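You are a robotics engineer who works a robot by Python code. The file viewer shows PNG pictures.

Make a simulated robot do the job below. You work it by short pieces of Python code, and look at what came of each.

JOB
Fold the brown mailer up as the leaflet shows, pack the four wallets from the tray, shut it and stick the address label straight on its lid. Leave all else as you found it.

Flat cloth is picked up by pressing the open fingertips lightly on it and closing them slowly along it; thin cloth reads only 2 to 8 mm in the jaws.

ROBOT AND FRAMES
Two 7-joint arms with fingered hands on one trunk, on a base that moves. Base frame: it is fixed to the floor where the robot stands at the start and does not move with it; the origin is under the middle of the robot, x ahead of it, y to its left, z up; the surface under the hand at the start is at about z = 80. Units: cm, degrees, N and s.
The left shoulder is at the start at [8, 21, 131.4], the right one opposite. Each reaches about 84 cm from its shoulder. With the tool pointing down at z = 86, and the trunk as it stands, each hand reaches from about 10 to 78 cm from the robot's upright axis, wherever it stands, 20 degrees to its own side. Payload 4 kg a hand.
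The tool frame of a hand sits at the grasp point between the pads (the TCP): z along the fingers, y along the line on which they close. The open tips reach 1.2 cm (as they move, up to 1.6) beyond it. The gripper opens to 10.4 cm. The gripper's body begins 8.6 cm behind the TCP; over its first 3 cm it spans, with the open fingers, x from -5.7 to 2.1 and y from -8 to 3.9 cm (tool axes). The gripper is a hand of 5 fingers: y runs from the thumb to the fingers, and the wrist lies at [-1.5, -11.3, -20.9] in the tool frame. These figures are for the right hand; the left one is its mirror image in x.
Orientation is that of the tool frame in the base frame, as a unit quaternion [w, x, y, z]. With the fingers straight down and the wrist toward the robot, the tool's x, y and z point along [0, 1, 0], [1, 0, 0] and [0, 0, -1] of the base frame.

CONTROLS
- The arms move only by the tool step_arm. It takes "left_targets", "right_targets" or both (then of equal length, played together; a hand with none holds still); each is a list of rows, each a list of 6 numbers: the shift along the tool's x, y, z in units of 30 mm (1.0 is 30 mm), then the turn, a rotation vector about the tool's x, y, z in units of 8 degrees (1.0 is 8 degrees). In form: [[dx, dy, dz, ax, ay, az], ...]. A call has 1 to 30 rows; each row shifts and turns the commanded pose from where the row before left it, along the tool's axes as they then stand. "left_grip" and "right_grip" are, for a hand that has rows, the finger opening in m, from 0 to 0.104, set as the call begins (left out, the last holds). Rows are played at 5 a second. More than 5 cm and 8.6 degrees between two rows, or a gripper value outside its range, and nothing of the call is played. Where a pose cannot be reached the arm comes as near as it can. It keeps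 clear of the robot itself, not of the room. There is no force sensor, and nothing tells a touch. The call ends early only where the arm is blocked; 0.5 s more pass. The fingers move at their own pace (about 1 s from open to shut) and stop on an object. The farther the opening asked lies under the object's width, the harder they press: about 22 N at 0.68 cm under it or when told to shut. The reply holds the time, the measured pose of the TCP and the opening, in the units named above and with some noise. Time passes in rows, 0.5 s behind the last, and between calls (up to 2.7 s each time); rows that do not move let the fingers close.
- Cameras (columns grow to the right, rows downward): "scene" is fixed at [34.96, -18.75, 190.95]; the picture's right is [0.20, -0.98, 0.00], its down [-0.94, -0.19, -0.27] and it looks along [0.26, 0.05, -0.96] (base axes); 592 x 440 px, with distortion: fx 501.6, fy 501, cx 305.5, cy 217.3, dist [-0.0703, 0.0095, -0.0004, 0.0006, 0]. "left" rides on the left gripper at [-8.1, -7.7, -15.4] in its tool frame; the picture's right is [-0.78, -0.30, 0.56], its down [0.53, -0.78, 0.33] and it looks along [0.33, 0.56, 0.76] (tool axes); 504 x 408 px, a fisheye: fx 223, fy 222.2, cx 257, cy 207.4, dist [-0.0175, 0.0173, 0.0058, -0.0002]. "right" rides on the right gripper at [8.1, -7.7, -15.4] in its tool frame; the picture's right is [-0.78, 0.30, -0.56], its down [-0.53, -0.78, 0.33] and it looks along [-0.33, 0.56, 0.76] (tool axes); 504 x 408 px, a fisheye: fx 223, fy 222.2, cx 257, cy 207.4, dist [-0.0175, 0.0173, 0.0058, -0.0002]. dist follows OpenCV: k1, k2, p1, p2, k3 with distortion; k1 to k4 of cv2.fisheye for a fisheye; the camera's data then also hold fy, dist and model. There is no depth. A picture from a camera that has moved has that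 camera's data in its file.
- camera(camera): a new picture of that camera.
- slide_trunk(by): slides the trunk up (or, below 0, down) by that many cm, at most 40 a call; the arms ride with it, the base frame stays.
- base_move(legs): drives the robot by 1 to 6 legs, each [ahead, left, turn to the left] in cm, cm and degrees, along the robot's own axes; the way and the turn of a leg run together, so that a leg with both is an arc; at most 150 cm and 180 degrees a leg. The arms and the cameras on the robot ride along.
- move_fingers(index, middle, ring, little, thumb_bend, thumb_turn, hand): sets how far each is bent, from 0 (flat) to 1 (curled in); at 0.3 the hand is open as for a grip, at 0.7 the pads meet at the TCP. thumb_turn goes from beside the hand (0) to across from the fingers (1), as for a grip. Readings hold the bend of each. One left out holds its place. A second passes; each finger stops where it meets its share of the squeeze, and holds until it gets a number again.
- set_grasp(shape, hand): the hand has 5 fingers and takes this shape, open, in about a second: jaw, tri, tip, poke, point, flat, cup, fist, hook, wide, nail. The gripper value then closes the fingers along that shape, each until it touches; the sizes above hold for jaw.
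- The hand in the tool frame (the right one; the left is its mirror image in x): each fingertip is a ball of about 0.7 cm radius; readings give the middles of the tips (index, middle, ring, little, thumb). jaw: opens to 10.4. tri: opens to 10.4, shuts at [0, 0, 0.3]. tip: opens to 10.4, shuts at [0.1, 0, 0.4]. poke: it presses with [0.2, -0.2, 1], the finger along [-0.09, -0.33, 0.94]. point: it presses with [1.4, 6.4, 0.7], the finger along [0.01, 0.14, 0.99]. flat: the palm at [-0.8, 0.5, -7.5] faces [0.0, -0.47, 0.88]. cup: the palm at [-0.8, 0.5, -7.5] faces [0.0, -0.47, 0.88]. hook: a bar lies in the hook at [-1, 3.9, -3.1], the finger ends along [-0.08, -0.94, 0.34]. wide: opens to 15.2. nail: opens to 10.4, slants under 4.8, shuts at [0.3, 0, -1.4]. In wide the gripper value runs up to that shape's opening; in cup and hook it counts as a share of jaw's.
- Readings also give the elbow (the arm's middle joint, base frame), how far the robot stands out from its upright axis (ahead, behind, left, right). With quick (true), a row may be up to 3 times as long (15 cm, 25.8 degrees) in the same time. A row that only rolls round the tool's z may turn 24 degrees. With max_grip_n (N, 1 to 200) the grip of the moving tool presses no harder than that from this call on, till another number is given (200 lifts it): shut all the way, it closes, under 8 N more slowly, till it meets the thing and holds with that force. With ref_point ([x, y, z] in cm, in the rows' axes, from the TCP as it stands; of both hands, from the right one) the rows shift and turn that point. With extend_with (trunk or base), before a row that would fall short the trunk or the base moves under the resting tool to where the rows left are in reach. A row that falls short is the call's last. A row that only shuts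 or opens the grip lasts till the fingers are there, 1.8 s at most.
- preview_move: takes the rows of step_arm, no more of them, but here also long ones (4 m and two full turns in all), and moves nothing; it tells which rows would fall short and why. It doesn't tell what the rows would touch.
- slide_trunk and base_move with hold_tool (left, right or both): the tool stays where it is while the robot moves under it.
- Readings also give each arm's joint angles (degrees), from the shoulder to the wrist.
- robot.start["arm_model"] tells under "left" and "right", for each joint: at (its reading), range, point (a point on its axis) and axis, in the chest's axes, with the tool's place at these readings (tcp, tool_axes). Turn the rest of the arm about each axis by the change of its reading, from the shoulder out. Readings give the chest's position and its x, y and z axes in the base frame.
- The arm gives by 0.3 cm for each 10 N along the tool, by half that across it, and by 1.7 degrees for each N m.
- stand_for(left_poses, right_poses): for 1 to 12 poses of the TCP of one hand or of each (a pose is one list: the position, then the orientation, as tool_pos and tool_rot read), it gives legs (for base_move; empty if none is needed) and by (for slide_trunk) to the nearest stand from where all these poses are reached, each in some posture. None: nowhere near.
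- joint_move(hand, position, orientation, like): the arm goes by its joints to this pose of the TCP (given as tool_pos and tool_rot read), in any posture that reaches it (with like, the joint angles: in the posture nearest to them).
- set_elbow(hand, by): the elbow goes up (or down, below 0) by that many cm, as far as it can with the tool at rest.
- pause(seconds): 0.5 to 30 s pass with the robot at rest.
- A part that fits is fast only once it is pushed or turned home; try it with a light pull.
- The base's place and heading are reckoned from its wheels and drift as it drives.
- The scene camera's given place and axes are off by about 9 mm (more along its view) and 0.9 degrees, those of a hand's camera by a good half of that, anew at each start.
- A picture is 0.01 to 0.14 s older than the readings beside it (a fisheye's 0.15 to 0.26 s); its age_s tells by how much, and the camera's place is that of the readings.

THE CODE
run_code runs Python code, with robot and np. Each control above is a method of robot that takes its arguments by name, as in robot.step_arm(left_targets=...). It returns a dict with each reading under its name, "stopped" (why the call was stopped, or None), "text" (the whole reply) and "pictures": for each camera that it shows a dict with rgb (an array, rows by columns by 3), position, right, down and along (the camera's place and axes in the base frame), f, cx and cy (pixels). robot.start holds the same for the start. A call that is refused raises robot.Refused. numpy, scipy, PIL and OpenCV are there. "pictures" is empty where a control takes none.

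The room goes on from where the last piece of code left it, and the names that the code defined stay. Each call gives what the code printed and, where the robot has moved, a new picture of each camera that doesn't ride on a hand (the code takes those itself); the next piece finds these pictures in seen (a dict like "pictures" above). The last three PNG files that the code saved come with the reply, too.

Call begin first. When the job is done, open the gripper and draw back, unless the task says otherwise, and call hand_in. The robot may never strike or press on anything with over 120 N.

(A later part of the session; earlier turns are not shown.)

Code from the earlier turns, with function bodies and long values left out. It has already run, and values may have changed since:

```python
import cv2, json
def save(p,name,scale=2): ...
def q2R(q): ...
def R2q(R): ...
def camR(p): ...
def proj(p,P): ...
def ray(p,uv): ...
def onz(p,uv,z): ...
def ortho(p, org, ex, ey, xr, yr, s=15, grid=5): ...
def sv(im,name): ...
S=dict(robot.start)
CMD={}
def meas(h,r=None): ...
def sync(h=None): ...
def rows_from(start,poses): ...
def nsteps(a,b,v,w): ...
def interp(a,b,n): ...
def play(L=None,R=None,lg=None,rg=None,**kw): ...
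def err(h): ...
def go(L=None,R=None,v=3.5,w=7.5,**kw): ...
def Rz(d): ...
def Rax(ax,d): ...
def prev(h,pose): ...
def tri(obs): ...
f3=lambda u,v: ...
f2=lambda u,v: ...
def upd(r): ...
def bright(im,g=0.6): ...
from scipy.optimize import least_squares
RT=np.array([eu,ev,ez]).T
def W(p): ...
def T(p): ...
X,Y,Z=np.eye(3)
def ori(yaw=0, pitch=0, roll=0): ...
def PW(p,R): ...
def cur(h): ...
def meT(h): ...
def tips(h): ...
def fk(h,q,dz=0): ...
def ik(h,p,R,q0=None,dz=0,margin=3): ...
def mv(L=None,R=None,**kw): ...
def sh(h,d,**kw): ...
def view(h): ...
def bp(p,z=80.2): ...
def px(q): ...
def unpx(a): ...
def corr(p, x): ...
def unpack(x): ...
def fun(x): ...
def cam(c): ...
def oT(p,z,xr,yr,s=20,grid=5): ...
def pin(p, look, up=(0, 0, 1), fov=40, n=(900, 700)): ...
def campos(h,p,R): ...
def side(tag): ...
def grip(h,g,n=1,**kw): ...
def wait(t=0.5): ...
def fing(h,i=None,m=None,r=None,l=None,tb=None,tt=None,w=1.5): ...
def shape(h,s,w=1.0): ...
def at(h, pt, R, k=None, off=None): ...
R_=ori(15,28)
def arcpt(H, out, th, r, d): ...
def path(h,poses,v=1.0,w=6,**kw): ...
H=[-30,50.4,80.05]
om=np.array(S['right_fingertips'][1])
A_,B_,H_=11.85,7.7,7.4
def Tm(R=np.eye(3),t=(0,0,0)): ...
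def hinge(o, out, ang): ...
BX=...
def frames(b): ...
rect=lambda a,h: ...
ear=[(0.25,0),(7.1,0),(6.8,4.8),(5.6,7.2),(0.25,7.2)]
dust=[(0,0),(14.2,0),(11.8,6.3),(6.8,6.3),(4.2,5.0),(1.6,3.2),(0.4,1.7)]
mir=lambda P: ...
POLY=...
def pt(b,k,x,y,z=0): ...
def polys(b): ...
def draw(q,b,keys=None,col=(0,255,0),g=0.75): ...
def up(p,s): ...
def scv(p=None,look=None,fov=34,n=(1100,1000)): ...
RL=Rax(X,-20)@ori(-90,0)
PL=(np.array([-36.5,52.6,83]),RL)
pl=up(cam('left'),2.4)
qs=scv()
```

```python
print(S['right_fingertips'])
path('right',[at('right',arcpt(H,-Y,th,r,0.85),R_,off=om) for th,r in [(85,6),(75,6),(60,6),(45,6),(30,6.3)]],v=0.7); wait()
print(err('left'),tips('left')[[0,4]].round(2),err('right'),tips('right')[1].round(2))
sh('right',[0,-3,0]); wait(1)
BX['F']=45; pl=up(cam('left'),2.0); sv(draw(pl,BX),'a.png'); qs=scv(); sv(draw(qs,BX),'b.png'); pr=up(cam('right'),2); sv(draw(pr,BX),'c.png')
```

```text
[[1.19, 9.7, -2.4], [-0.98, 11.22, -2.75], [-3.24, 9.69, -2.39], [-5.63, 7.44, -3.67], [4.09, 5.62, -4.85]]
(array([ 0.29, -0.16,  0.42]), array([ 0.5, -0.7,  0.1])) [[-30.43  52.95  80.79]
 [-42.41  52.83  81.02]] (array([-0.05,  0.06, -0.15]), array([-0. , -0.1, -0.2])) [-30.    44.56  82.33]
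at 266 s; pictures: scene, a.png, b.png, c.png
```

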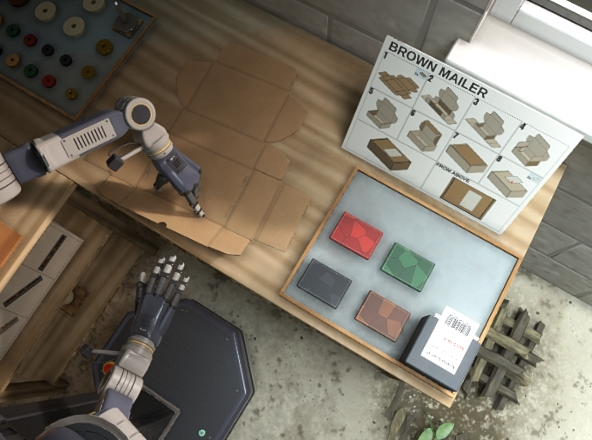

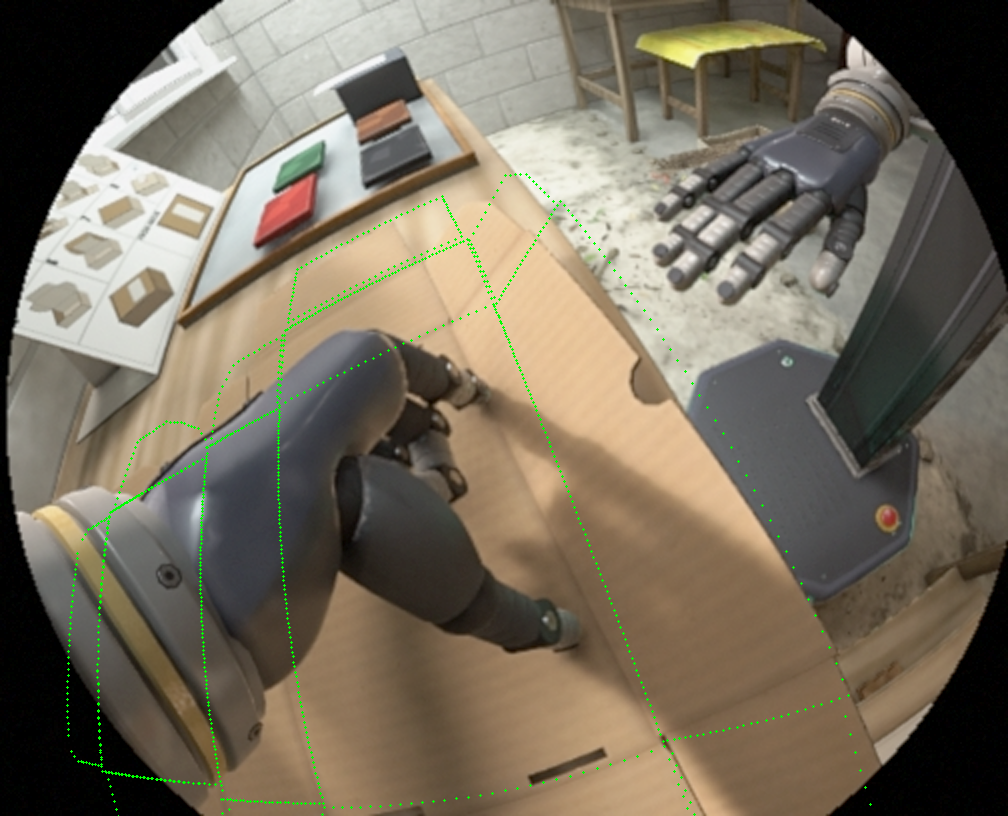

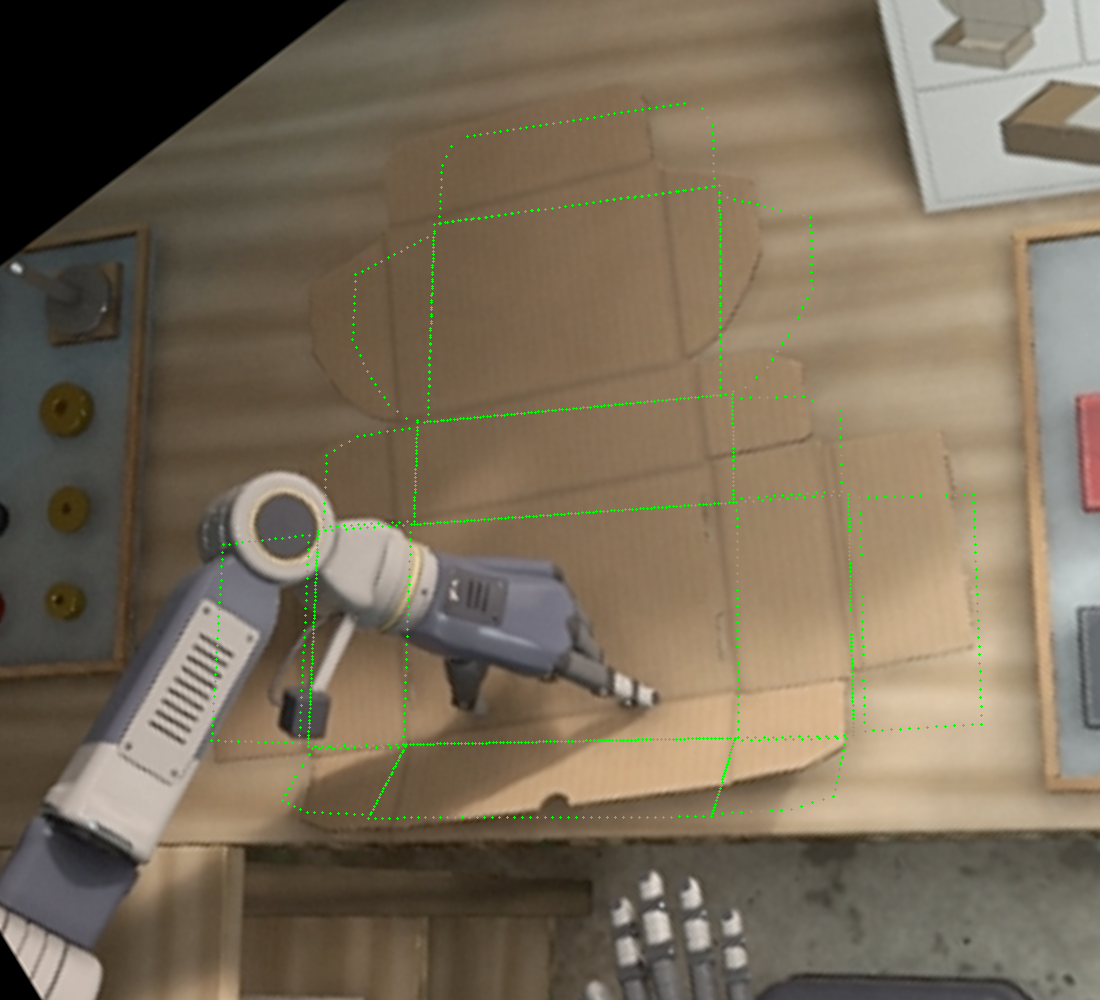

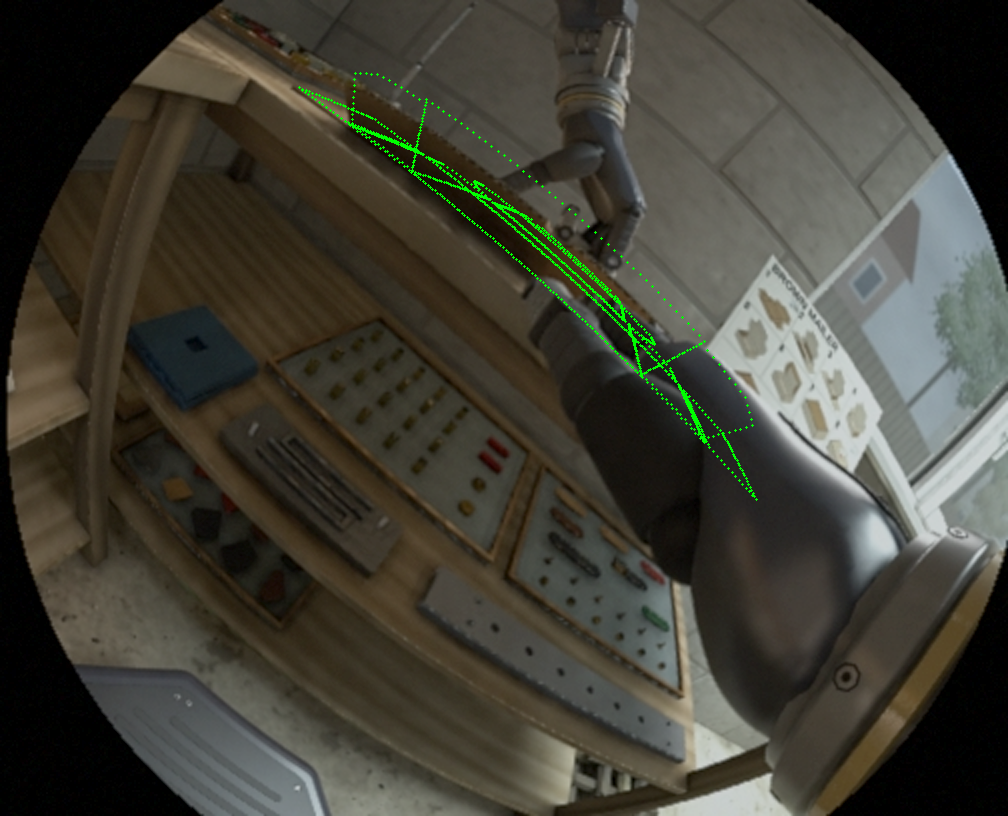

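```python
def fit(obs,keys,b=None,quiet=False):
    b=BX if b is None else b
    def f(x):
        c=dict(b); c.update(zip(keys,x)); M=frames(c); r=[]
        for q,(k,px_,py_),uv in obs:
            P=W((M[k]@np.array([px_,py_,0,1.]))[:3]); d=ray(q,uv); e=P-q['position']; r+=list(e-d*(e@d))
        return np.r_[r,(np.array(x)-[b[k] for k in keys])*0.002]
    s=least_squares(f,[b[k] for k in keys]); b.update({k:round(float(v),2) for k,v in zip(keys,s.x)})
    if not quiet: print({k:b[k] for k in keys},np.linalg.norm(s.fun[:3*len(obs)].reshape(-1,3),axis=1).round(2))
fit([(qs,('lid',10.8,14.95),(654,160)),(qs,('lid',10.8,0),(688,357)),(qs,('floor',A_,B_),(711,457)),(qs,('SR2',-7.15,7.15),(943,431)),(qs,('SR2',7.15,7.15),(972,646)),(qs,('floor',A_,-B_),(737,690)),(qs,('F',0,7.4),(555,808)),(pl,('F',0,7.4),(657,378)),(pl,('floor',-A_,-B_),(661,738))],['u','v','yaw','F'])
def BP(x,y,z=0): return pt(BX,'floor',x,y,z)
def BR(R): return Rz(BX['yaw'])@R
sh('left',[0,0,2.5]); sh('left',[0,6,0]); shape('left','jaw',2)
PL=(BP(-1,0.6,3),BR(ori(-90,0))); print(ik('left',*PL)[:2]); mv(L=PL)
mv(L=(BP(-1,0.6,0.7),None),v=1); wait(); print(err('left'),tips('left').round(2))
sh('right',[0,-2,0]); print(fing('right',0.2,0.22,0.2,0.2,0.7,0.0,w=2))
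sv(draw(up(cam('left'),2.0),BX),'a.png'); sv(draw(scv(),BX),'b.png')
```

```text
{'u': -36.97, 'v': 59.69, 'yaw': 5.7, 'F': 31.24} [0.35 0.4  0.3  0.41 0.25 0.09 0.12 0.1  0.25]
(array([ 30.91553176,  42.27407597, -65.28985318,  54.08511249,
        75.44696244, -65.83891237, -77.20943558]), 0.0010157122972231885)
(array([-0.08,  0.06,  0.58]), array([-0.8, -0.2,  0.3])) [[-32.13  60.13  81.26]
 [-32.25  61.85  81.03]
 [-32.44  63.44  81.44]
 [-32.84  64.9   83.37]
 [-43.93  59.44  81.11]]
[[ 0.84  7.3  -0.47]
 [-1.18  7.28  0.18]
 [-2.95  7.39 -0.62]
 [-4.87  6.44 -2.38]
 [ 9.68  0.86 -6.06]]
at 281 s; pictures: scene, a.png, b.png
```

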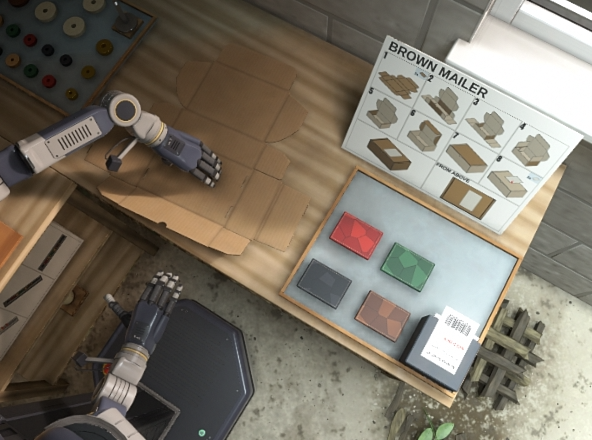

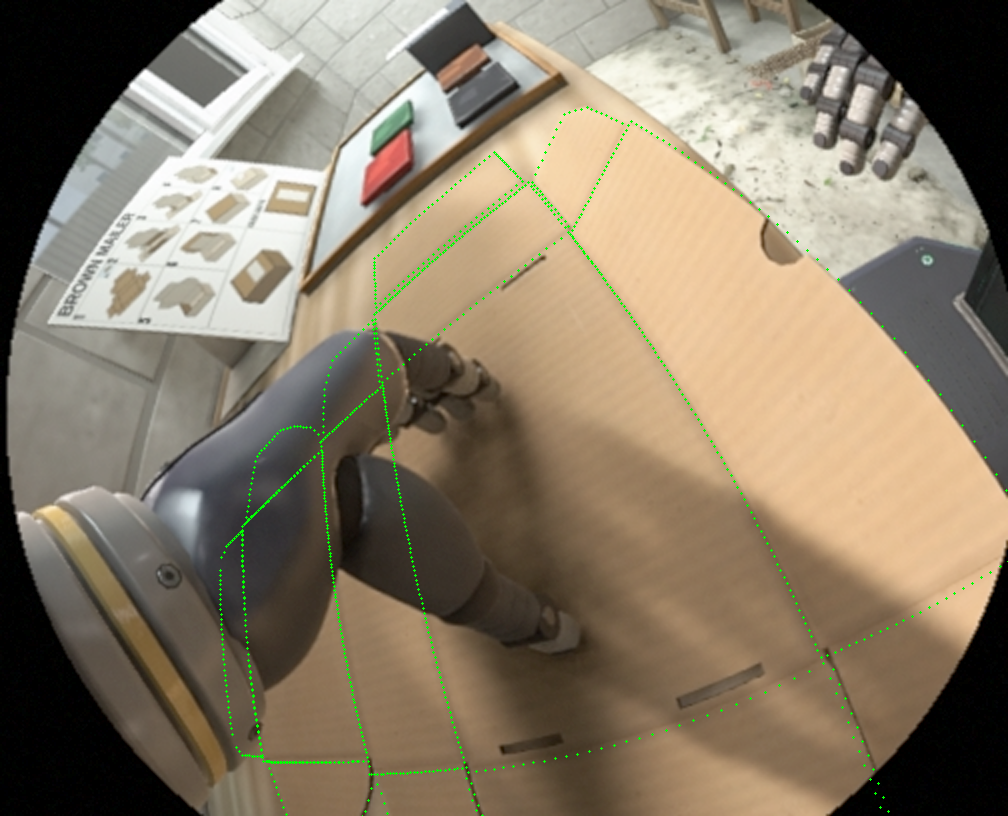

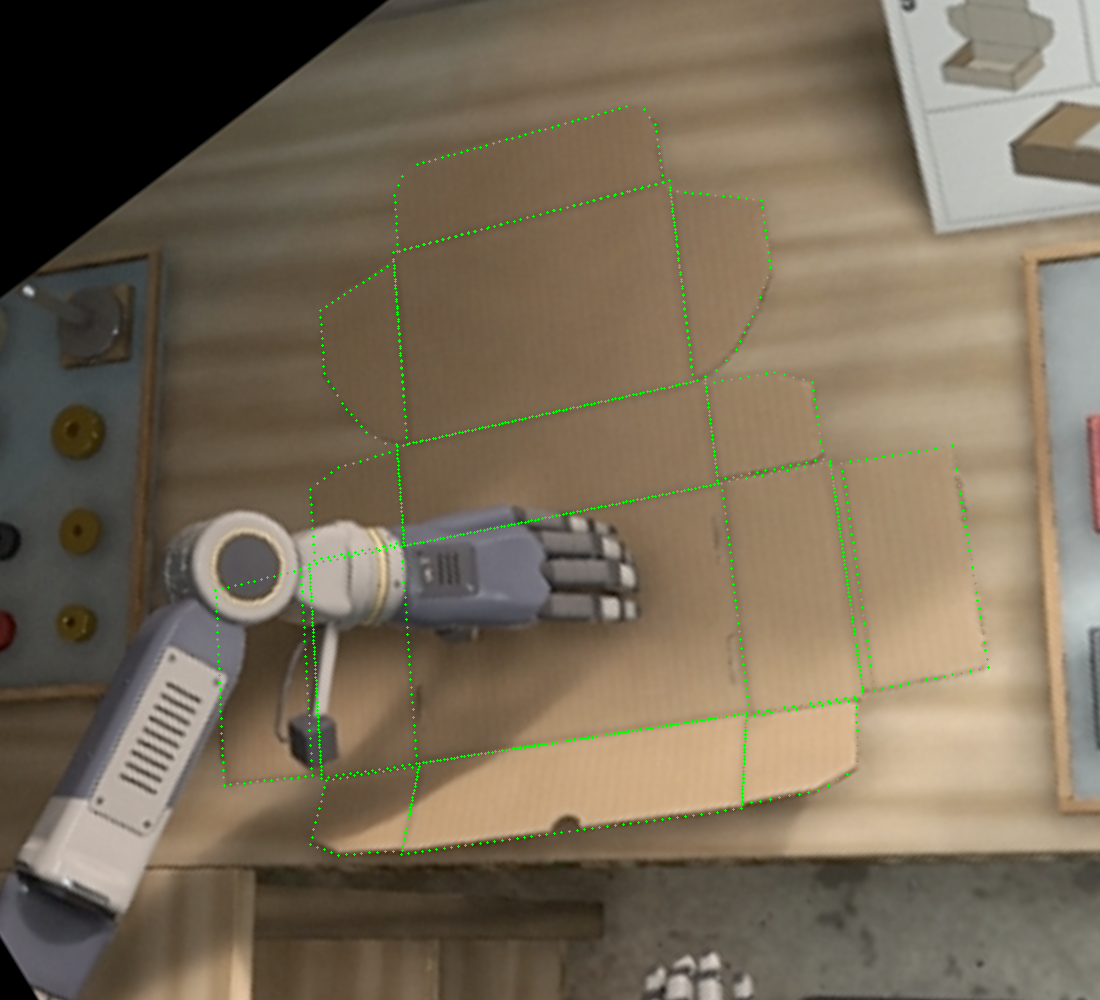

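```python
om=np.array([-1.1,7.35,-0.25])
def fw(th,r=5.5,d=1.0,x=1.5,pitch=None):
    pitch=np.interp(th,[30,70,130],[40,38,15]) if pitch is None else pitch
    return at('right',arcpt(BP(x,-B_),BR(-Y),th,r,d),BR(ori(0,pitch)),off=om)
P=fw(28,5.9); Pp=(P[0]+BR(np.array([0,-4,0.])),P[1])
print(ik('right',*Pp)[:2])
mv(R=Pp,v=2); mv(R=P,v=1)
path('right',[fw(th) for th in range(35,91,5)],v=0.6); wait()
print(err('left'),tips('left').round(2),err('right'),S['right_fingertips'])
BX['F']=90; sv(draw(up(cam('left'),2.0),BX),'a.png')
path('right',[fw(th) for th in range(95,126,5)],v=0.6); wait()
print(err('left'),tips('left').round(2),err('right'),S['right_fingertips'])
BX['F']=125; pl=up(cam('left'),2.0); sv(draw(pl,BX),'b.png'); qs=scv(); sv(draw(qs,BX),'c.png')
```

```text
(array([ 35.25387301, -35.91300191, -51.23375336,  55.05635147,
        11.52827308,  49.60514984, -33.48701764]), 0.0011620466188034075)
(array([ 0.18, -0.04,  0.56]), array([-1.1, -0.3,  0.8])) [[-32.12  60.45  81.26]
 [-32.26  62.14  80.99]
 [-32.46  63.76  81.45]
 [-32.88  65.22  83.38]
 [-44.05  59.73  81.04]] (array([ 0.01,  0.11, -0.06]), array([-0.3, -0.4, -0.1])) [[0.71, 7.34, -0.36], [-1.12, 7.2, 0.13], [-2.84, 7.33, -0.34], [-4.87, 6.44, -2.38], [9.54, 1.0, -6.21]]
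(array([ 0.16, -0.04,  0.52]), array([-1. , -0.2,  0.5])) [[-32.11  60.41  81.22]
 [-32.44  62.11  81.06]
 [-32.44  63.72  81.39]
 [-32.85  65.18  83.32]
 [-43.98  59.72  81.15]] (array([ 0.1 , -0.17,  0.18]), array([-0.1, -0.4, -0.4])) [[0.84, 7.22, -0.32], [-1.0, 7.59, -0.09], [-2.85, 7.39, -0.49], [-4.87, 6.44, -2.38], [9.66, 0.89, -6.34]]
at 296 s; pictures: scene, a.png, b.png, c.png
```

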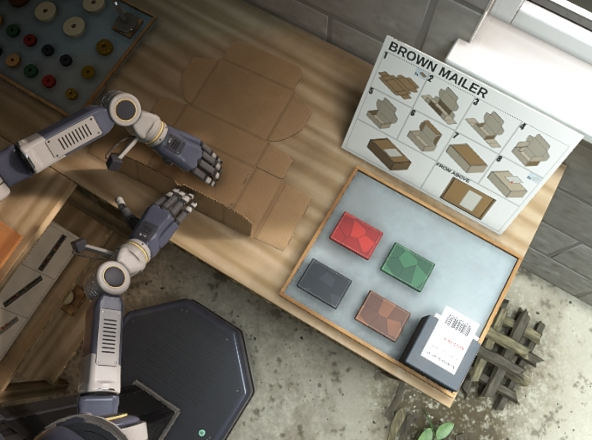

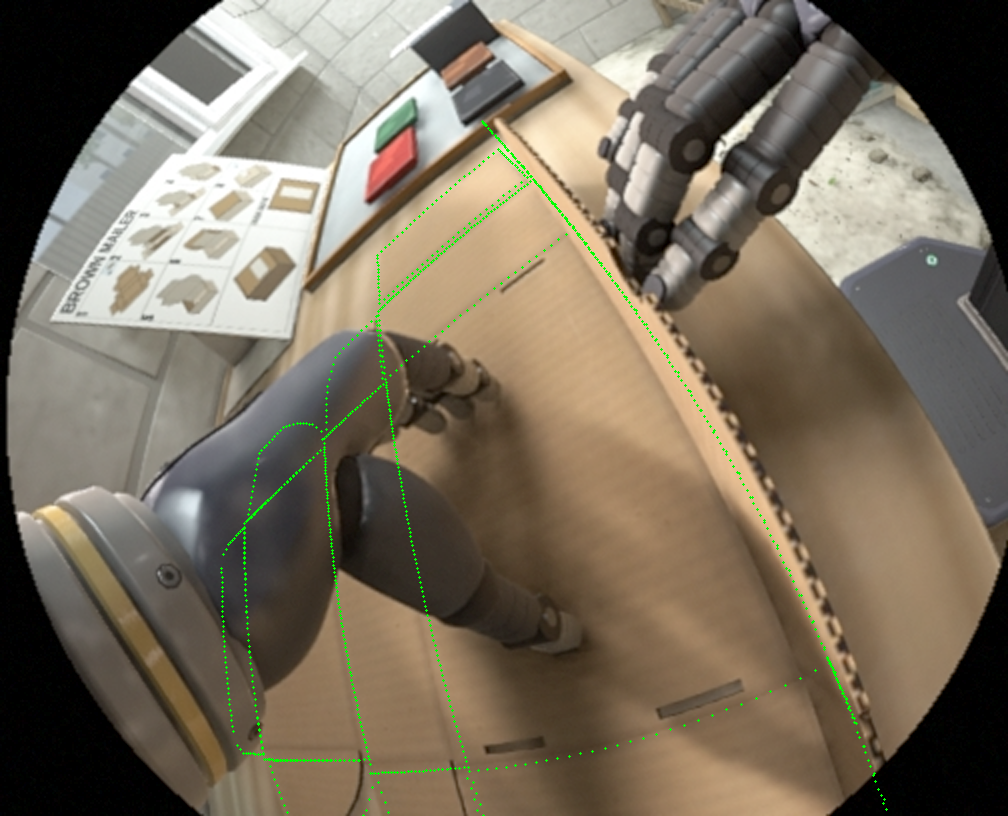

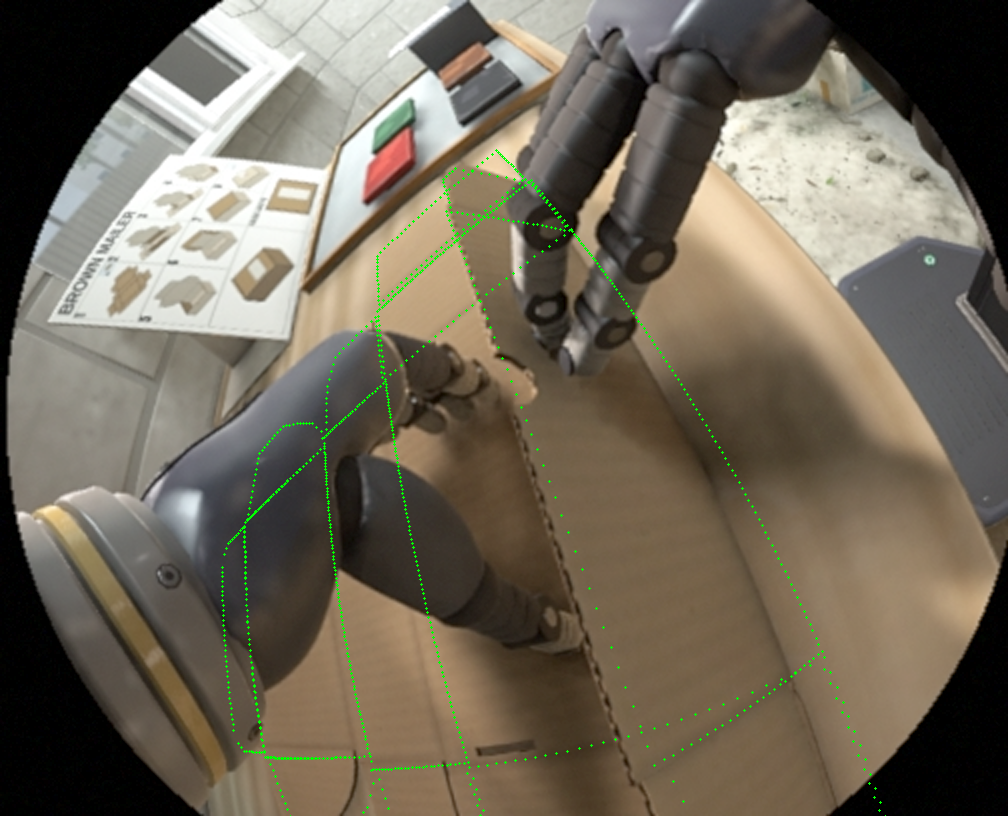

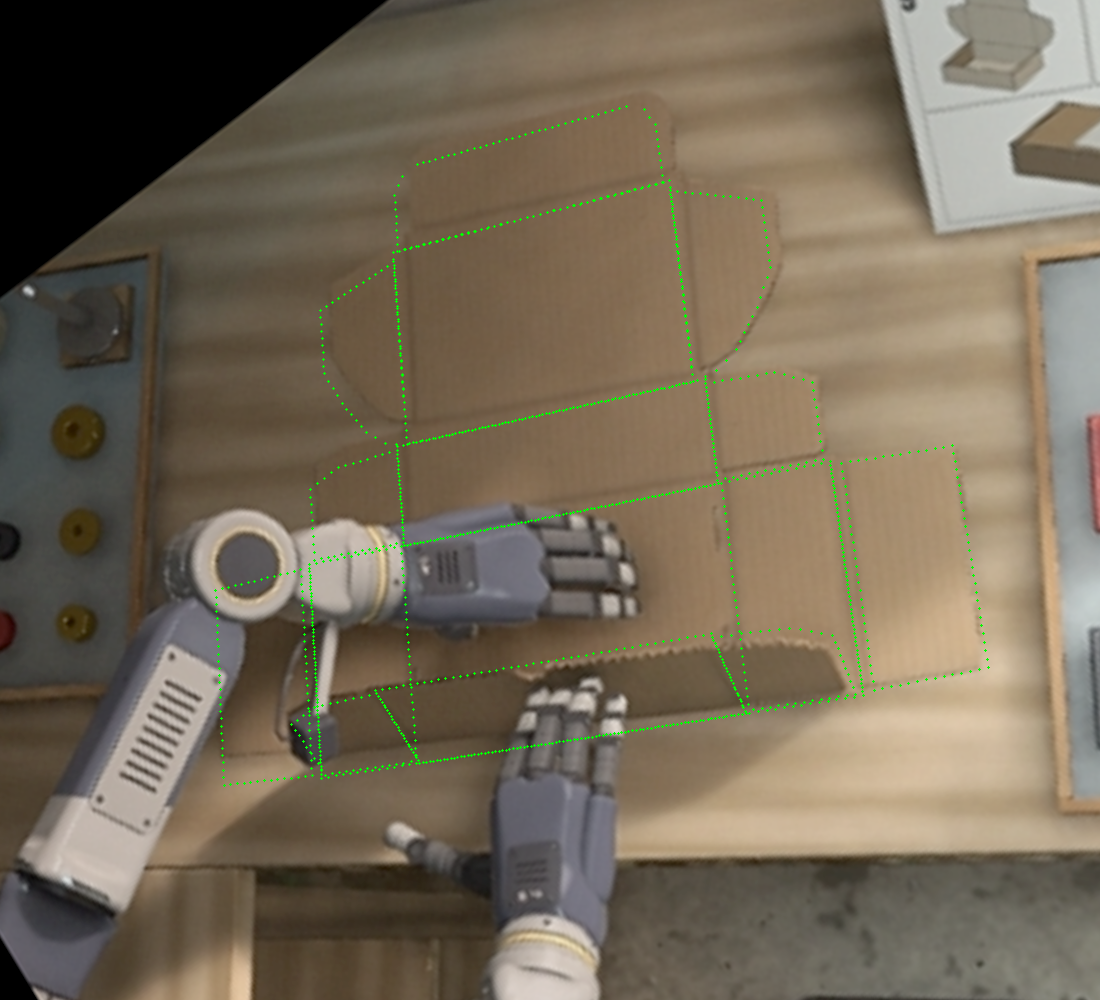

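```python
fit([(qs,('lid',10.8,14.95),(684,173)),(qs,('lid',10.8,0),(697,370)),(qs,('floor',A_,B_),(718,470)),(qs,('SR2',7.15,7.15),(983,662)),(qs,('floor',A_,-B_),(739,708)),(qs,('lid',-10.8,0),(413,422)),(pl,('F',0,7.4),(508,378)),(pl,('floor',-A_,-B_),(795,690))],['u','v','yaw','F'])
path('right',[fw(th) for th in range(110,59,-10)],v=0.8); wait(1)
BX['F']=80; pl=up(cam('left'),2.0); sv(draw(pl,BX),'b.png'); qs=scv(); sv(draw(qs,BX),'c.png')
```

```text
{'u': -37.26, 'v': 60.72, 'yaw': 3.56, 'F': 114.85} [0.37 0.09 0.33 0.39 0.28 0.24 0.24 0.24]
at 303 s; pictures: scene, b.png, c.png
```

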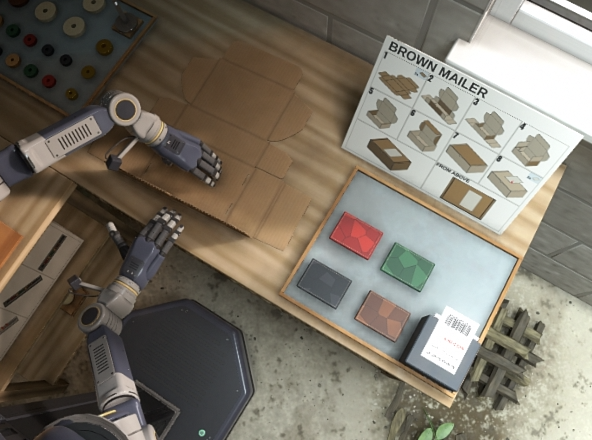

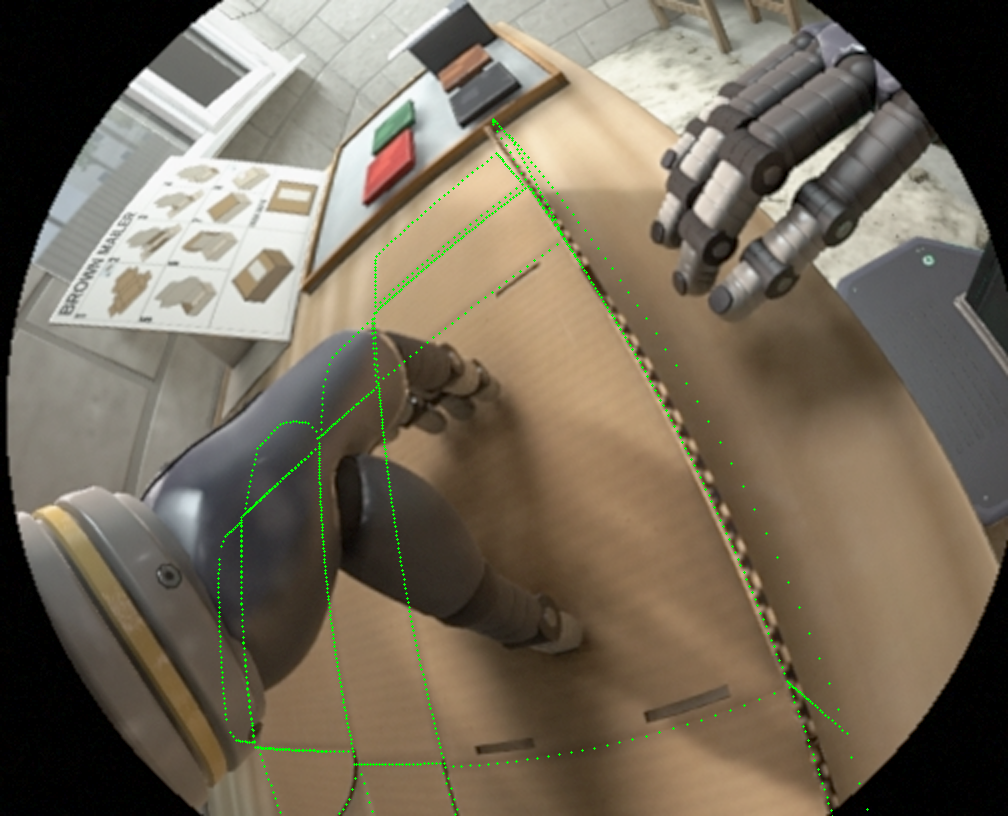

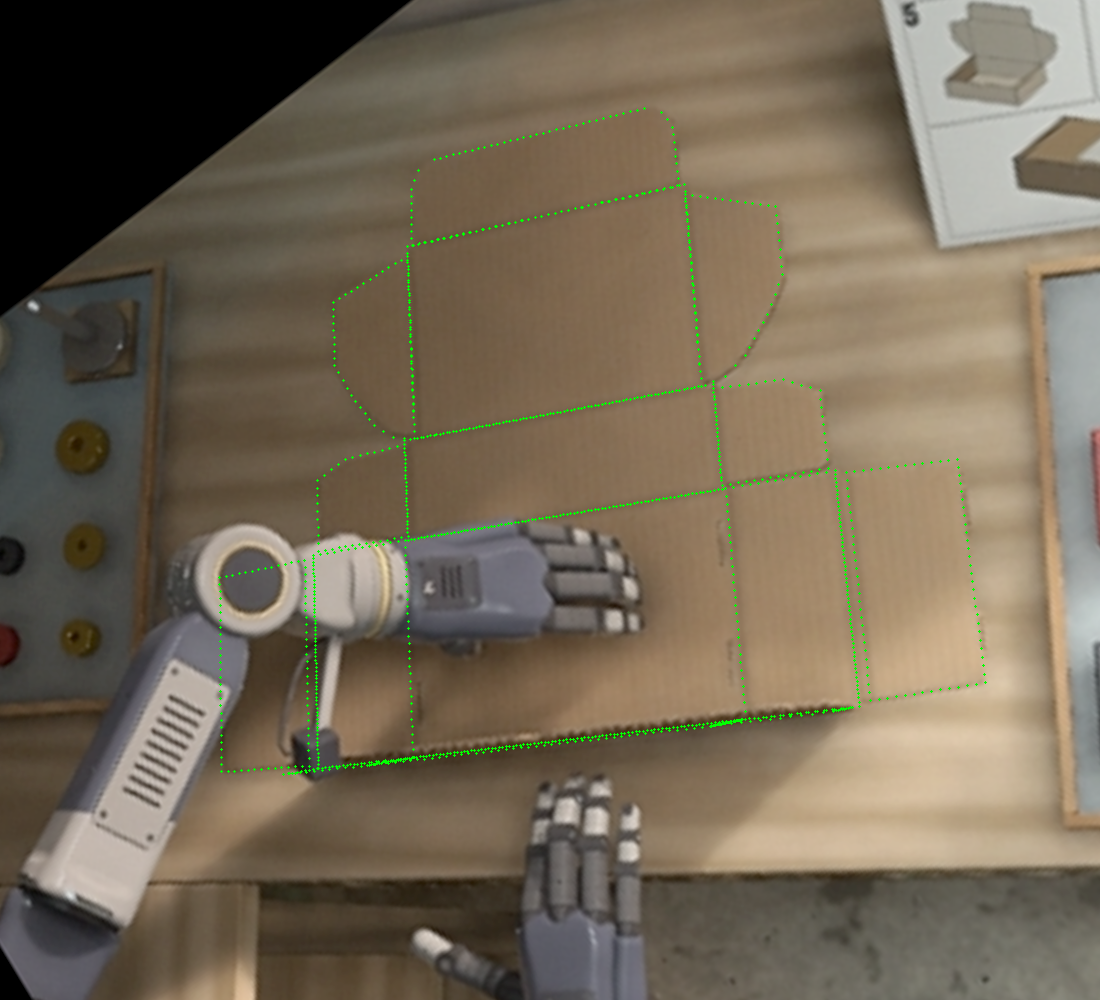

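```python
BX['F']=85
sh('right',[0,-3,9]); mv(R=([-14,46,92],BR(ori(0,6))))
shape('right','nail',0.5); grip('right',0.044); wait(2); print(S['right_fingertips'])
ot=np.array(S['right_fingertips'][4])
e=pt(BX,'SR2',7.3,3.8); print(e)
R_=BR(ori(0,6))
for z in [83,81.4,81.0,80.7,80.5,80.3]:
    mv(R=at('right',[e[0],e[1]-2.2,z],R_,off=ot),v=2); wait()
    print(z,err('right'),tips('right')[[0,4]].round(2),S['right_fingertips'][4])
p=cam('right'); sv(pin(p,e,fov=50)['rgb'],'a.png')
```

```text
[[0.12, 2.82, -1.44], [-0.85, -0.39, -4.73], [-2.55, -0.69, -5.52], [-3.77, -0.75, -6.21], [0.19, -3.01, -1.56]]
[-13.08258409  54.9100551   80.05      ]
83 (array([-6.48,  4.67,  7.45]), array([-1.2, -2.4, -0.2])) [[-15.67  50.78  91.06]
 [-15.4   45.    90.3 ]] [0.19, -3.01, -1.56]
81.4 (array([-6.54,  4.82,  7.56]), array([-1.2, -2.4, -0.2])) [[-15.79  50.67  89.57]
 [-15.52  44.9   88.81]] [0.19, -3.01, -1.56]
81.0 (array([-6.41,  4.79,  7.81]), array([-1.3, -2.3, -0.2])) [[-15.81  50.81  89.41]
 [-15.54  45.03  88.66]] [0.19, -3.01, -1.56]
80.7 (array([-6.37,  4.74,  7.81]), array([-1.2, -2.4, -0.2])) [[-15.77  50.86  89.12]
 [-15.5   45.08  88.36]] [0.19, -3.01, -1.56]
80.5 (array([-6.26,  4.85,  7.49]), array([-1.2, -2.4, -0.2])) [[-15.91  50.93  88.6 ]
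 [-15.64  45.15  87.84]] [0.19, -3.01, -1.56]
80.3 (array([-6.41,  4.67,  7.56]), array([-1.3, -2.3, -0.2])) [[-15.7   50.85  88.46]
 [-15.42  45.07  87.71]] [0.19, -3.01, -1.56]
at 323 s; pictures: scene, a.png
```

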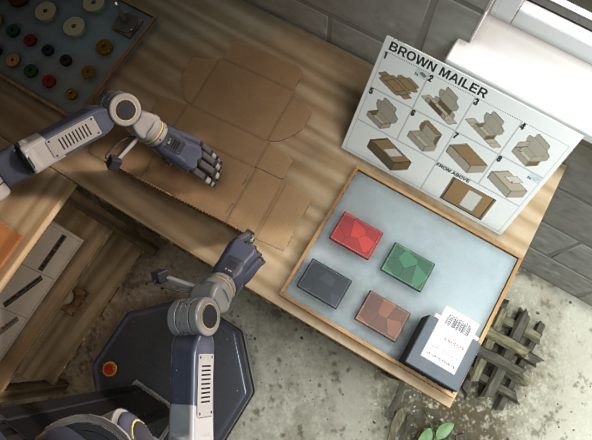

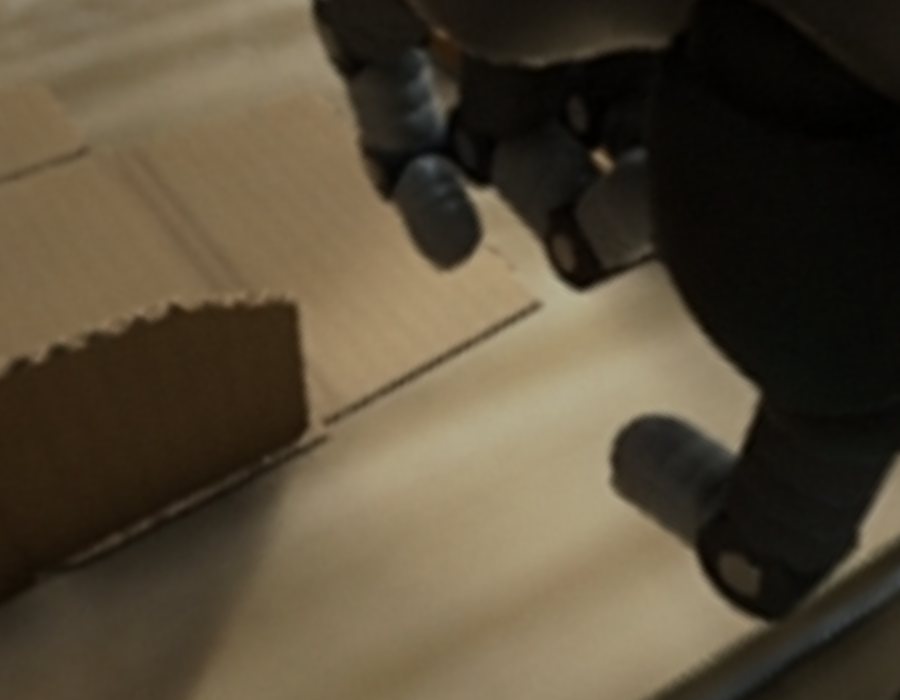

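```python
print(S['text'])
class Short(Exception): pass
LOG=[]
def play(L=None,R=None,lg=None,rg=None,tol=1.6,**kw):
    n=len(L if L is not None else R)
    for i in range(0,n,30):
        a=dict(kw)
        if L is not None:
            a['left_targets']=rows_from(CMD['left'],L[i:i+30])
            if lg is not None: a['left_grip']=lg
        if R is not None:
            a['right_targets']=rows_from(CMD['right'],R[i:i+30])
            if rg is not None: a['right_grip']=rg
        r=upd(robot.step_arm(**a)); LOG.append(r['text'])
        if L is not None: CMD['left']=L[i:i+30][-1]
        if R is not None: CMD['right']=R[i:i+30][-1]
        extra=[l for l in r['text'].split('\n') if l.split(':')[0] not in r]
        if extra: print('NOTE',extra)
        hs=[h for h,x in (('left',L),('right',R)) if x is not None]
        bad=[h for h in hs if np.linalg.norm(err(h)[0])>tol or np.linalg.norm(err(h)[1])>6]
        if r.get('stopped') or bad:
            print([(h,err(h),S[h+'_joint angles']) for h in hs])
            for h in hs: sync(h)
            raise Short()
    return True
sync('right')
print(prev('right',PW(*at('right',[e[0],e[1]-2.2,83],R_,off=ot))))
```

```text
taken
right hand would fall short: row 1 (row 1: joint 5 at its end (1 is at the shoulder); short by 7.4 cm and 2.0 degrees; another posture of the arm reaches the last pose; with extend_with the robot looks for a place from which the rows are in reach)
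right fingertips at the last pose, as now bent (base frame): [[59.7, -6.5, 83.5], [56.0, -6.5, 86.5], [55.2, -7.9, 87.2], [54.7, -9.0, 87.9], [54.1, -4.9, 83.0]]
at 325 s; pictures: scene
```

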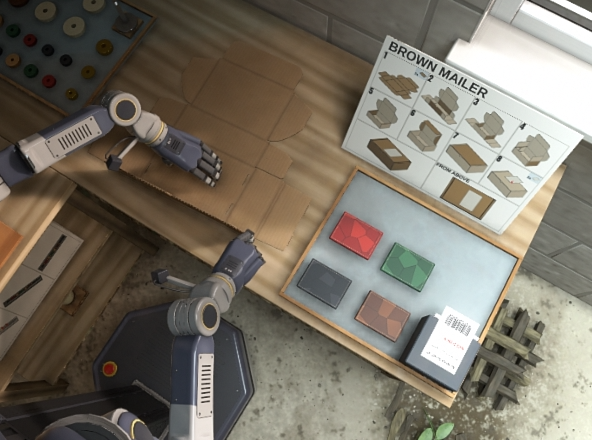

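```python
print(S['right_joint angles'],S['left_joint angles'])
sh('right',[2,-2,12]); print(S['right_joint angles'])
def jmove(h,P,like=None):
    p,R=PW(*P); a=dict(hand=h,position=[float(x) for x in p],orientation=R2q(R))
    if like is not None: a['like']=[float(x) for x in like]
    r=upd(robot.joint_move(**a)); CMD[h]=(p,R); print(h,S[h+'_joint angles'],err(h))
    if np.linalg.norm(err(h)[0])>1: sync(h); raise Short()
Pn=(np.array([-6,42,106.]),ori(0,20))
q,e_,_=ik('right',*Pn,q0=[20,15,0,120,0,-90,0]); print(q,e_)
jmove('right',Pn,q)
```

```text
[-58.0, -20.7, 26.4, 108.4, 162.5, 51.0, -142.0] [31.3, 41.8, -67.0, 51.5, 78.3, -63.0, -80.6]
[('right', (array([ 1.43,  1.13, -7.92]), array([-0.3, -0.8, -0.3])), [-56.8, -22.4, 25.9, 116.9, 163.7, 57.1, -144.2])]
Traceback (most recent call last):
  File "code10", line 37, in sh
    p,R=cur(h); return mv(**{h[0].upper():(p+np.array(d,float),R)},**kw)
                       ~~^^^^^^^^^^^^^^^^^^^^^^^^^^^^^^^^^^^^^^^^^^^^^^^
  File "code10", line 35, in mv
    return go(f(L,'left'),f(R,'right'),**kw)
  File "code3", line 48, in go
    return play(interp(CMD['left'],L,n) if L is not None else None,interp(CMD['right'],R,n) if R is not None else None,**kw)
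  File "code33", line 25, in play
    raise Short()
Short
at 328 s; pictures: scene
```

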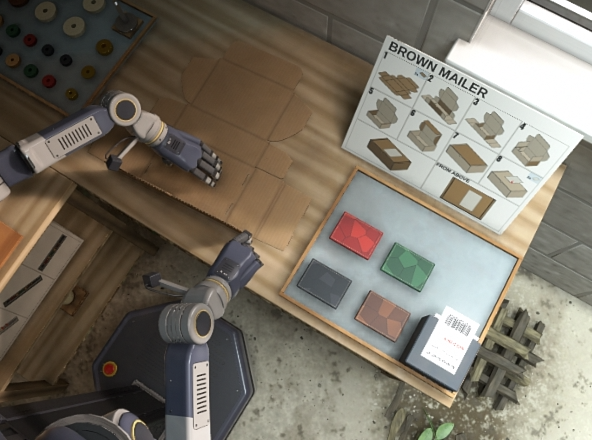

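```python
def jmove(h,P,like=None):
    p,R=PW(*P); a=dict(hand=h,position=[float(x) for x in p],orientation=R2q(R))
    if like is not None: a['like']=[float(x) for x in like]
    r=upd(robot.joint_move(**a)); CMD[h]=(p,R); print(h,S[h+'_joint angles'],err(h))
    if np.linalg.norm(err(h)[0])>1: sync(h); raise Short()
q0=np.array(S['right_joint angles'])
def swing(h,q0,q):
    for t in np.linspace(0,1,9):
        p,R,pts=fk(h,q0+(q-q0)*t); s=1 if h=='right' else -1
        print(T(p).round(0),T(p+R@np.array([8.1*s,-7.7,-15.4])).round(0),T(pts[3]).round(0),T(pts[5]).round(0))
Pn=(np.array([0,45,112.]),ori(0,30))
q,e_,_=ik('right',*Pn,q0=[20,15,0,120,0,-90,0]); print(q,e_); swing('right',q0,q)
for P in [([-8,34,100],ori(0,40)),([-8,44,108],ori(0,50)),([-5,38,104],ori(-20,30))]:
    print(prev('right',PW(np.array(P[0],float),P[1])))
```

```text
[ 26.63588562 -11.89973887  15.70183111 144.          42.83981427
 -75.52757961 -29.48031056] 0.7614157963951784
[-15.  47.  91.] [-23.  37. 105.] [  3.   8. 104.] [-13.  33. 110.]
[-12.  54. 100.] [-20.  40. 110.] [  1.   7. 104.] [-11.  33. 112.]
[ -9.  57. 111.] [-17.  41. 115.] [ -1.   6. 104.] [ -8.  33. 114.]
[ -8.  56. 119.] [-15.  39. 119.] [ -3.   5. 103.] [ -6.  33. 115.]
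[ -8.  54. 124.] [-14.  37. 121.] [ -5.   6. 103.] [ -4.  32. 117.]
[ -9.  53. 125.] [-13.  34. 121.] [ -7.   6. 103.] [ -2.  31. 119.]
[ -8.  51. 122.] [-11.  33. 121.] [ -9.   7. 103.] [  0.  29. 121.]
[ -5.  50. 117.] [ -9.  31. 121.] [-10.   8. 103.] [  1.  27. 123.]
[  0.  45. 112.] [ -7.  31. 121.] [-11.   9. 102.] [  2.  25. 124.]
every row is in reach
right fingertips at the last pose, as now bent (base frame): [[36.3, -3.8, 103.0], [31.6, -3.2, 103.4], [30.3, -4.5, 103.9], [29.4, -5.4, 104.3], [31.9, -2.3, 99.3]]
every row is in reach
right fingertips at the last pose, as now bent (base frame): [[45.3, -6.9, 111.2], [40.5, -6.3, 110.8], [39.2, -7.6, 111.1], [38.3, -8.5, 111.4], [41.6, -5.7, 106.7]]
every row is in reach
right fingertips at the last pose, as now bent (base frame): [[39.3, -8.7, 106.7], [35.1, -6.6, 107.9], [33.6, -7.4, 108.5], [32.5, -8.1, 109.1], [35.3, -5.4, 103.9]]
at 330 s; pictures: scene
```

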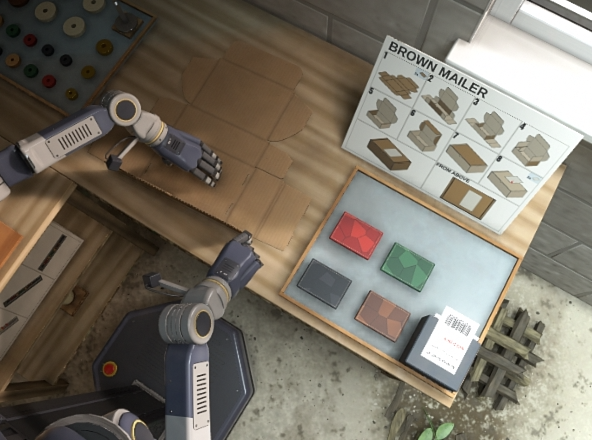

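```python
mv(R=([-8,46,106],ori(0,45)))
Pn=(np.array([-4,52,108.]),ori(0,35))
q,e_,_=ik('right',*Pn,q0=[20,15,0,120,0,-90,0]); print(q,e_,S['right_joint angles']); swing('right',np.array(S['right_joint angles']),q)
jmove('right',Pn,q)
```

```text
[ 15.31879994 -16.47964067   0.65372976 133.23455894  22.15831656
 -47.76696012 -20.50485214] 0.001713475826132726 [-30.3, -47.7, 11.9, 134.1, 114.3, 21.4, -103.6]
[ -8.  46. 106.] [-16.  30. 112.] [  4.  -5. 113.] [ -7.  23. 113.]
[-10.  48. 110.] [-17.  30. 113.] [  1.  -5. 111.] [ -7.  24. 114.]
[-12.  49. 113.] [-17.  31. 115.] [ -1.  -4. 110.] [ -7.  25. 114.]
[-13.  49. 114.] [-17.  31. 115.] [ -3.  -3. 108.] [ -7.  26. 115.]
[-14.  50. 114.] [-17.  31. 116.] [ -5.  -2. 107.] [ -6.  27. 115.]
[-13.  51. 113.] [-17.  32. 116.] [ -7.   0. 106.] [ -6.  28. 116.]
[-11.  52. 112.] [-16.  34. 116.] [ -8.   2. 105.] [ -5.  29. 117.]
[ -8.  52. 110.] [-14.  35. 116.] [ -9.   4. 104.] [ -4.  30. 118.]
[ -4.  52. 108.] [-12.  37. 116.] [-10.   6. 103.] [ -2.  31. 119.]
right [-68.6, -45.9, 56.0, 134.1, -8.7, -41.9, 47.8] (array([ 0.  , -0.01,  0.05]), array([-0.2,  0.1, -0.1]))
at 338 s; pictures: scene
```

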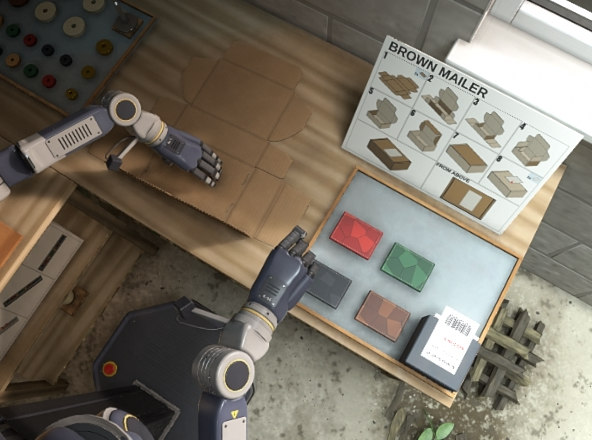

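```python
_play=play
def play(L=None,R=None,check=True,**kw):
    n=len(L if L is not None else R)
    for i in range(0,n,30):
        l=None if L is None else L[i:i+30]; r=None if R is None else R[i:i+30]
        if check:
            a={}
            if l is not None: a['left_targets']=rows_from(CMD['left'],l)
            if r is not None: a['right_targets']=rows_from(CMD['right'],r)
            t=robot.preview_move(**a)['text']
            if 'fall short' in t: print(t.split('fingertips')[0]); raise Short()
        _play(l,r,**kw)
    return True
mv(R=at('right',[e[0],e[1]-2.2,92],R_,off=ot))
for z in [83,81.4,81.0,80.7,80.5,80.3]:
    mv(R=at('right',[e[0],e[1]-2.2,z],R_,off=ot),v=2); wait()
    print(z,err('right'),tips('right')[[0,4]].round(2),S['right_fingertips'][4])
p=cam('right'); sv(pin(p,e,fov=50)['rgb'],'a.png'); print(S['right_joint angles'])
```

```text
83 (array([-0.04, -0.05,  0.09]), array([-0.1,  0.1, -0. ])) [[-13.24  58.66  83.56]
 [-13.03  52.69  83.09]] [0.19, -3.01, -1.56]
81.4 (array([-0.11,  0.08,  0.19]), array([-0.1,  0.1, -0. ])) [[-13.34  58.55  82.06]
 [-13.13  52.58  81.59]] [0.19, -3.01, -1.56]
81.0 (array([-0.01, -0.1 ,  0.21]), array([-0.1,  0.1, -0. ])) [[-13.2   58.71  81.68]
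 [-12.99  52.73  81.21]] [0.19, -3.01, -1.56]
80.7 (array([-0.11,  0.09,  0.25]), array([-0.1,  0.1, -0. ])) [[-13.35  58.55  81.42]
 [-13.14  52.58  80.95]] [0.19, -3.01, -1.56]
80.5 (array([-0.15,  0.07,  0.41]), array([-0.1,  0.2, -0. ])) [[-13.32  58.52  81.38]
 [-13.11  52.55  80.92]] [0.19, -3.01, -1.56]
80.3 (array([-0.13,  0.07,  0.6 ]), array([-0.2,  0.4,  0.1])) [[-13.33  58.54  81.36]
 [-13.11  52.57  80.91]] [0.19, -3.01, -1.56]
[-85.0, -7.6, 67.3, 84.5, -6.0, -40.3, 19.0]
at 352 s; pictures: scene, a.png
```

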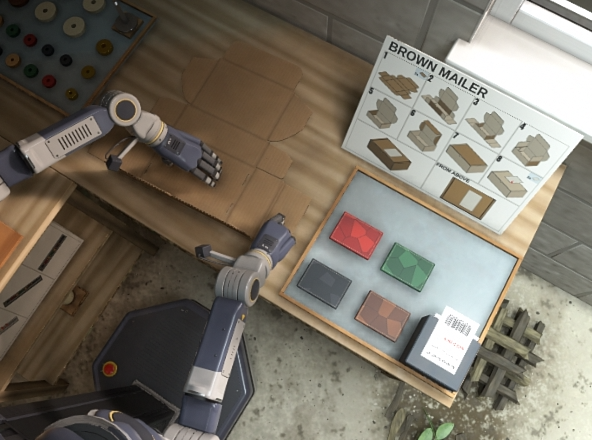

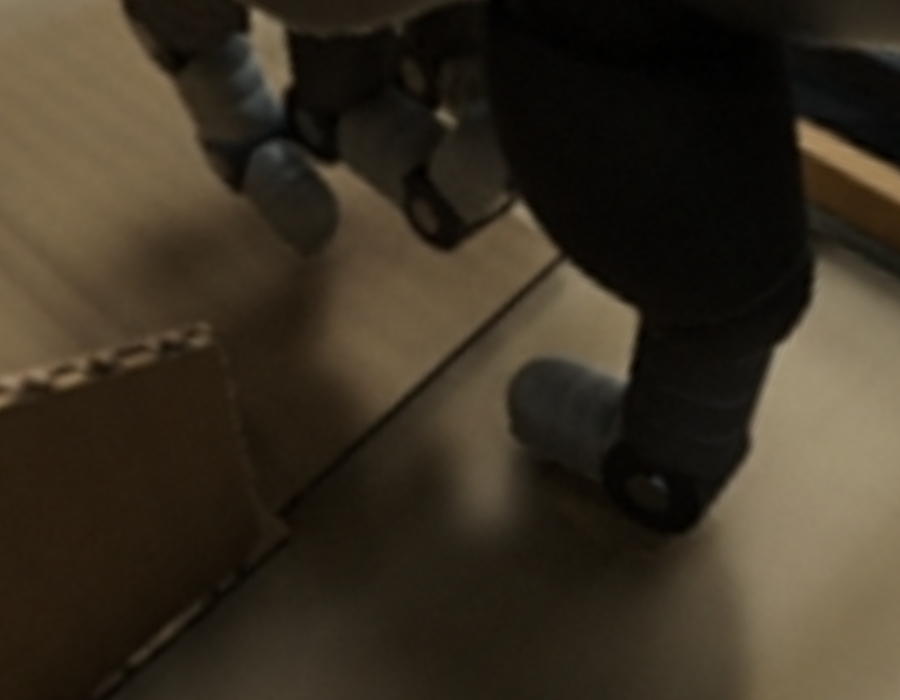

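```python
mv(R=at('right',[e[0],e[1]-2.2,80.55],R_,off=ot),v=1)
ims=[]
for dv in [-1.0,-0.4,0.2,0.8]:
    mv(R=at('right',[e[0],e[1]+dv,80.55],R_,off=ot),v=0.3); wait()
    print(dv,err('right'),tips('right')[[0,4]].round(2),S['right_fingertips'][4])
    p=cam('right'); ims.append(pin(p,e,fov=36,n=(640,500))['rgb'])
sv(bright(np.vstack([np.hstack(ims[:2]),np.hstack(ims[2:])])),'a.png')
```

```text
-1.0 (array([-0.06,  0.18,  0.32]), array([ 0. ,  0.3, -0.2])) [[-13.43  59.77  81.33]
 [-13.21  53.84  80.82]] [0.16, -2.98, -1.5]
-0.4 (array([-0.01,  0.02,  0.18]), array([-0.1,  0.4, -0.2])) [[-13.31  60.48  81.18]
 [-13.02  54.41  80.69]] [0.1, -3.11, -1.51]
0.2 (array([-0.01,  0.11,  0.34]), array([ 0.1,  0.4, -0.2])) [[-13.39  61.05  81.34]
 [-13.22  55.05  80.84]] [0.22, -3.04, -1.49]
0.8 (array([0.02, 0.05, 0.19]), array([ 0. ,  0.3, -0. ])) [[-13.34  61.69  81.2 ]
 [-13.02  55.73  80.68]] [0.08, -3.01, -1.49]
at 363 s; pictures: scene, a.png
```

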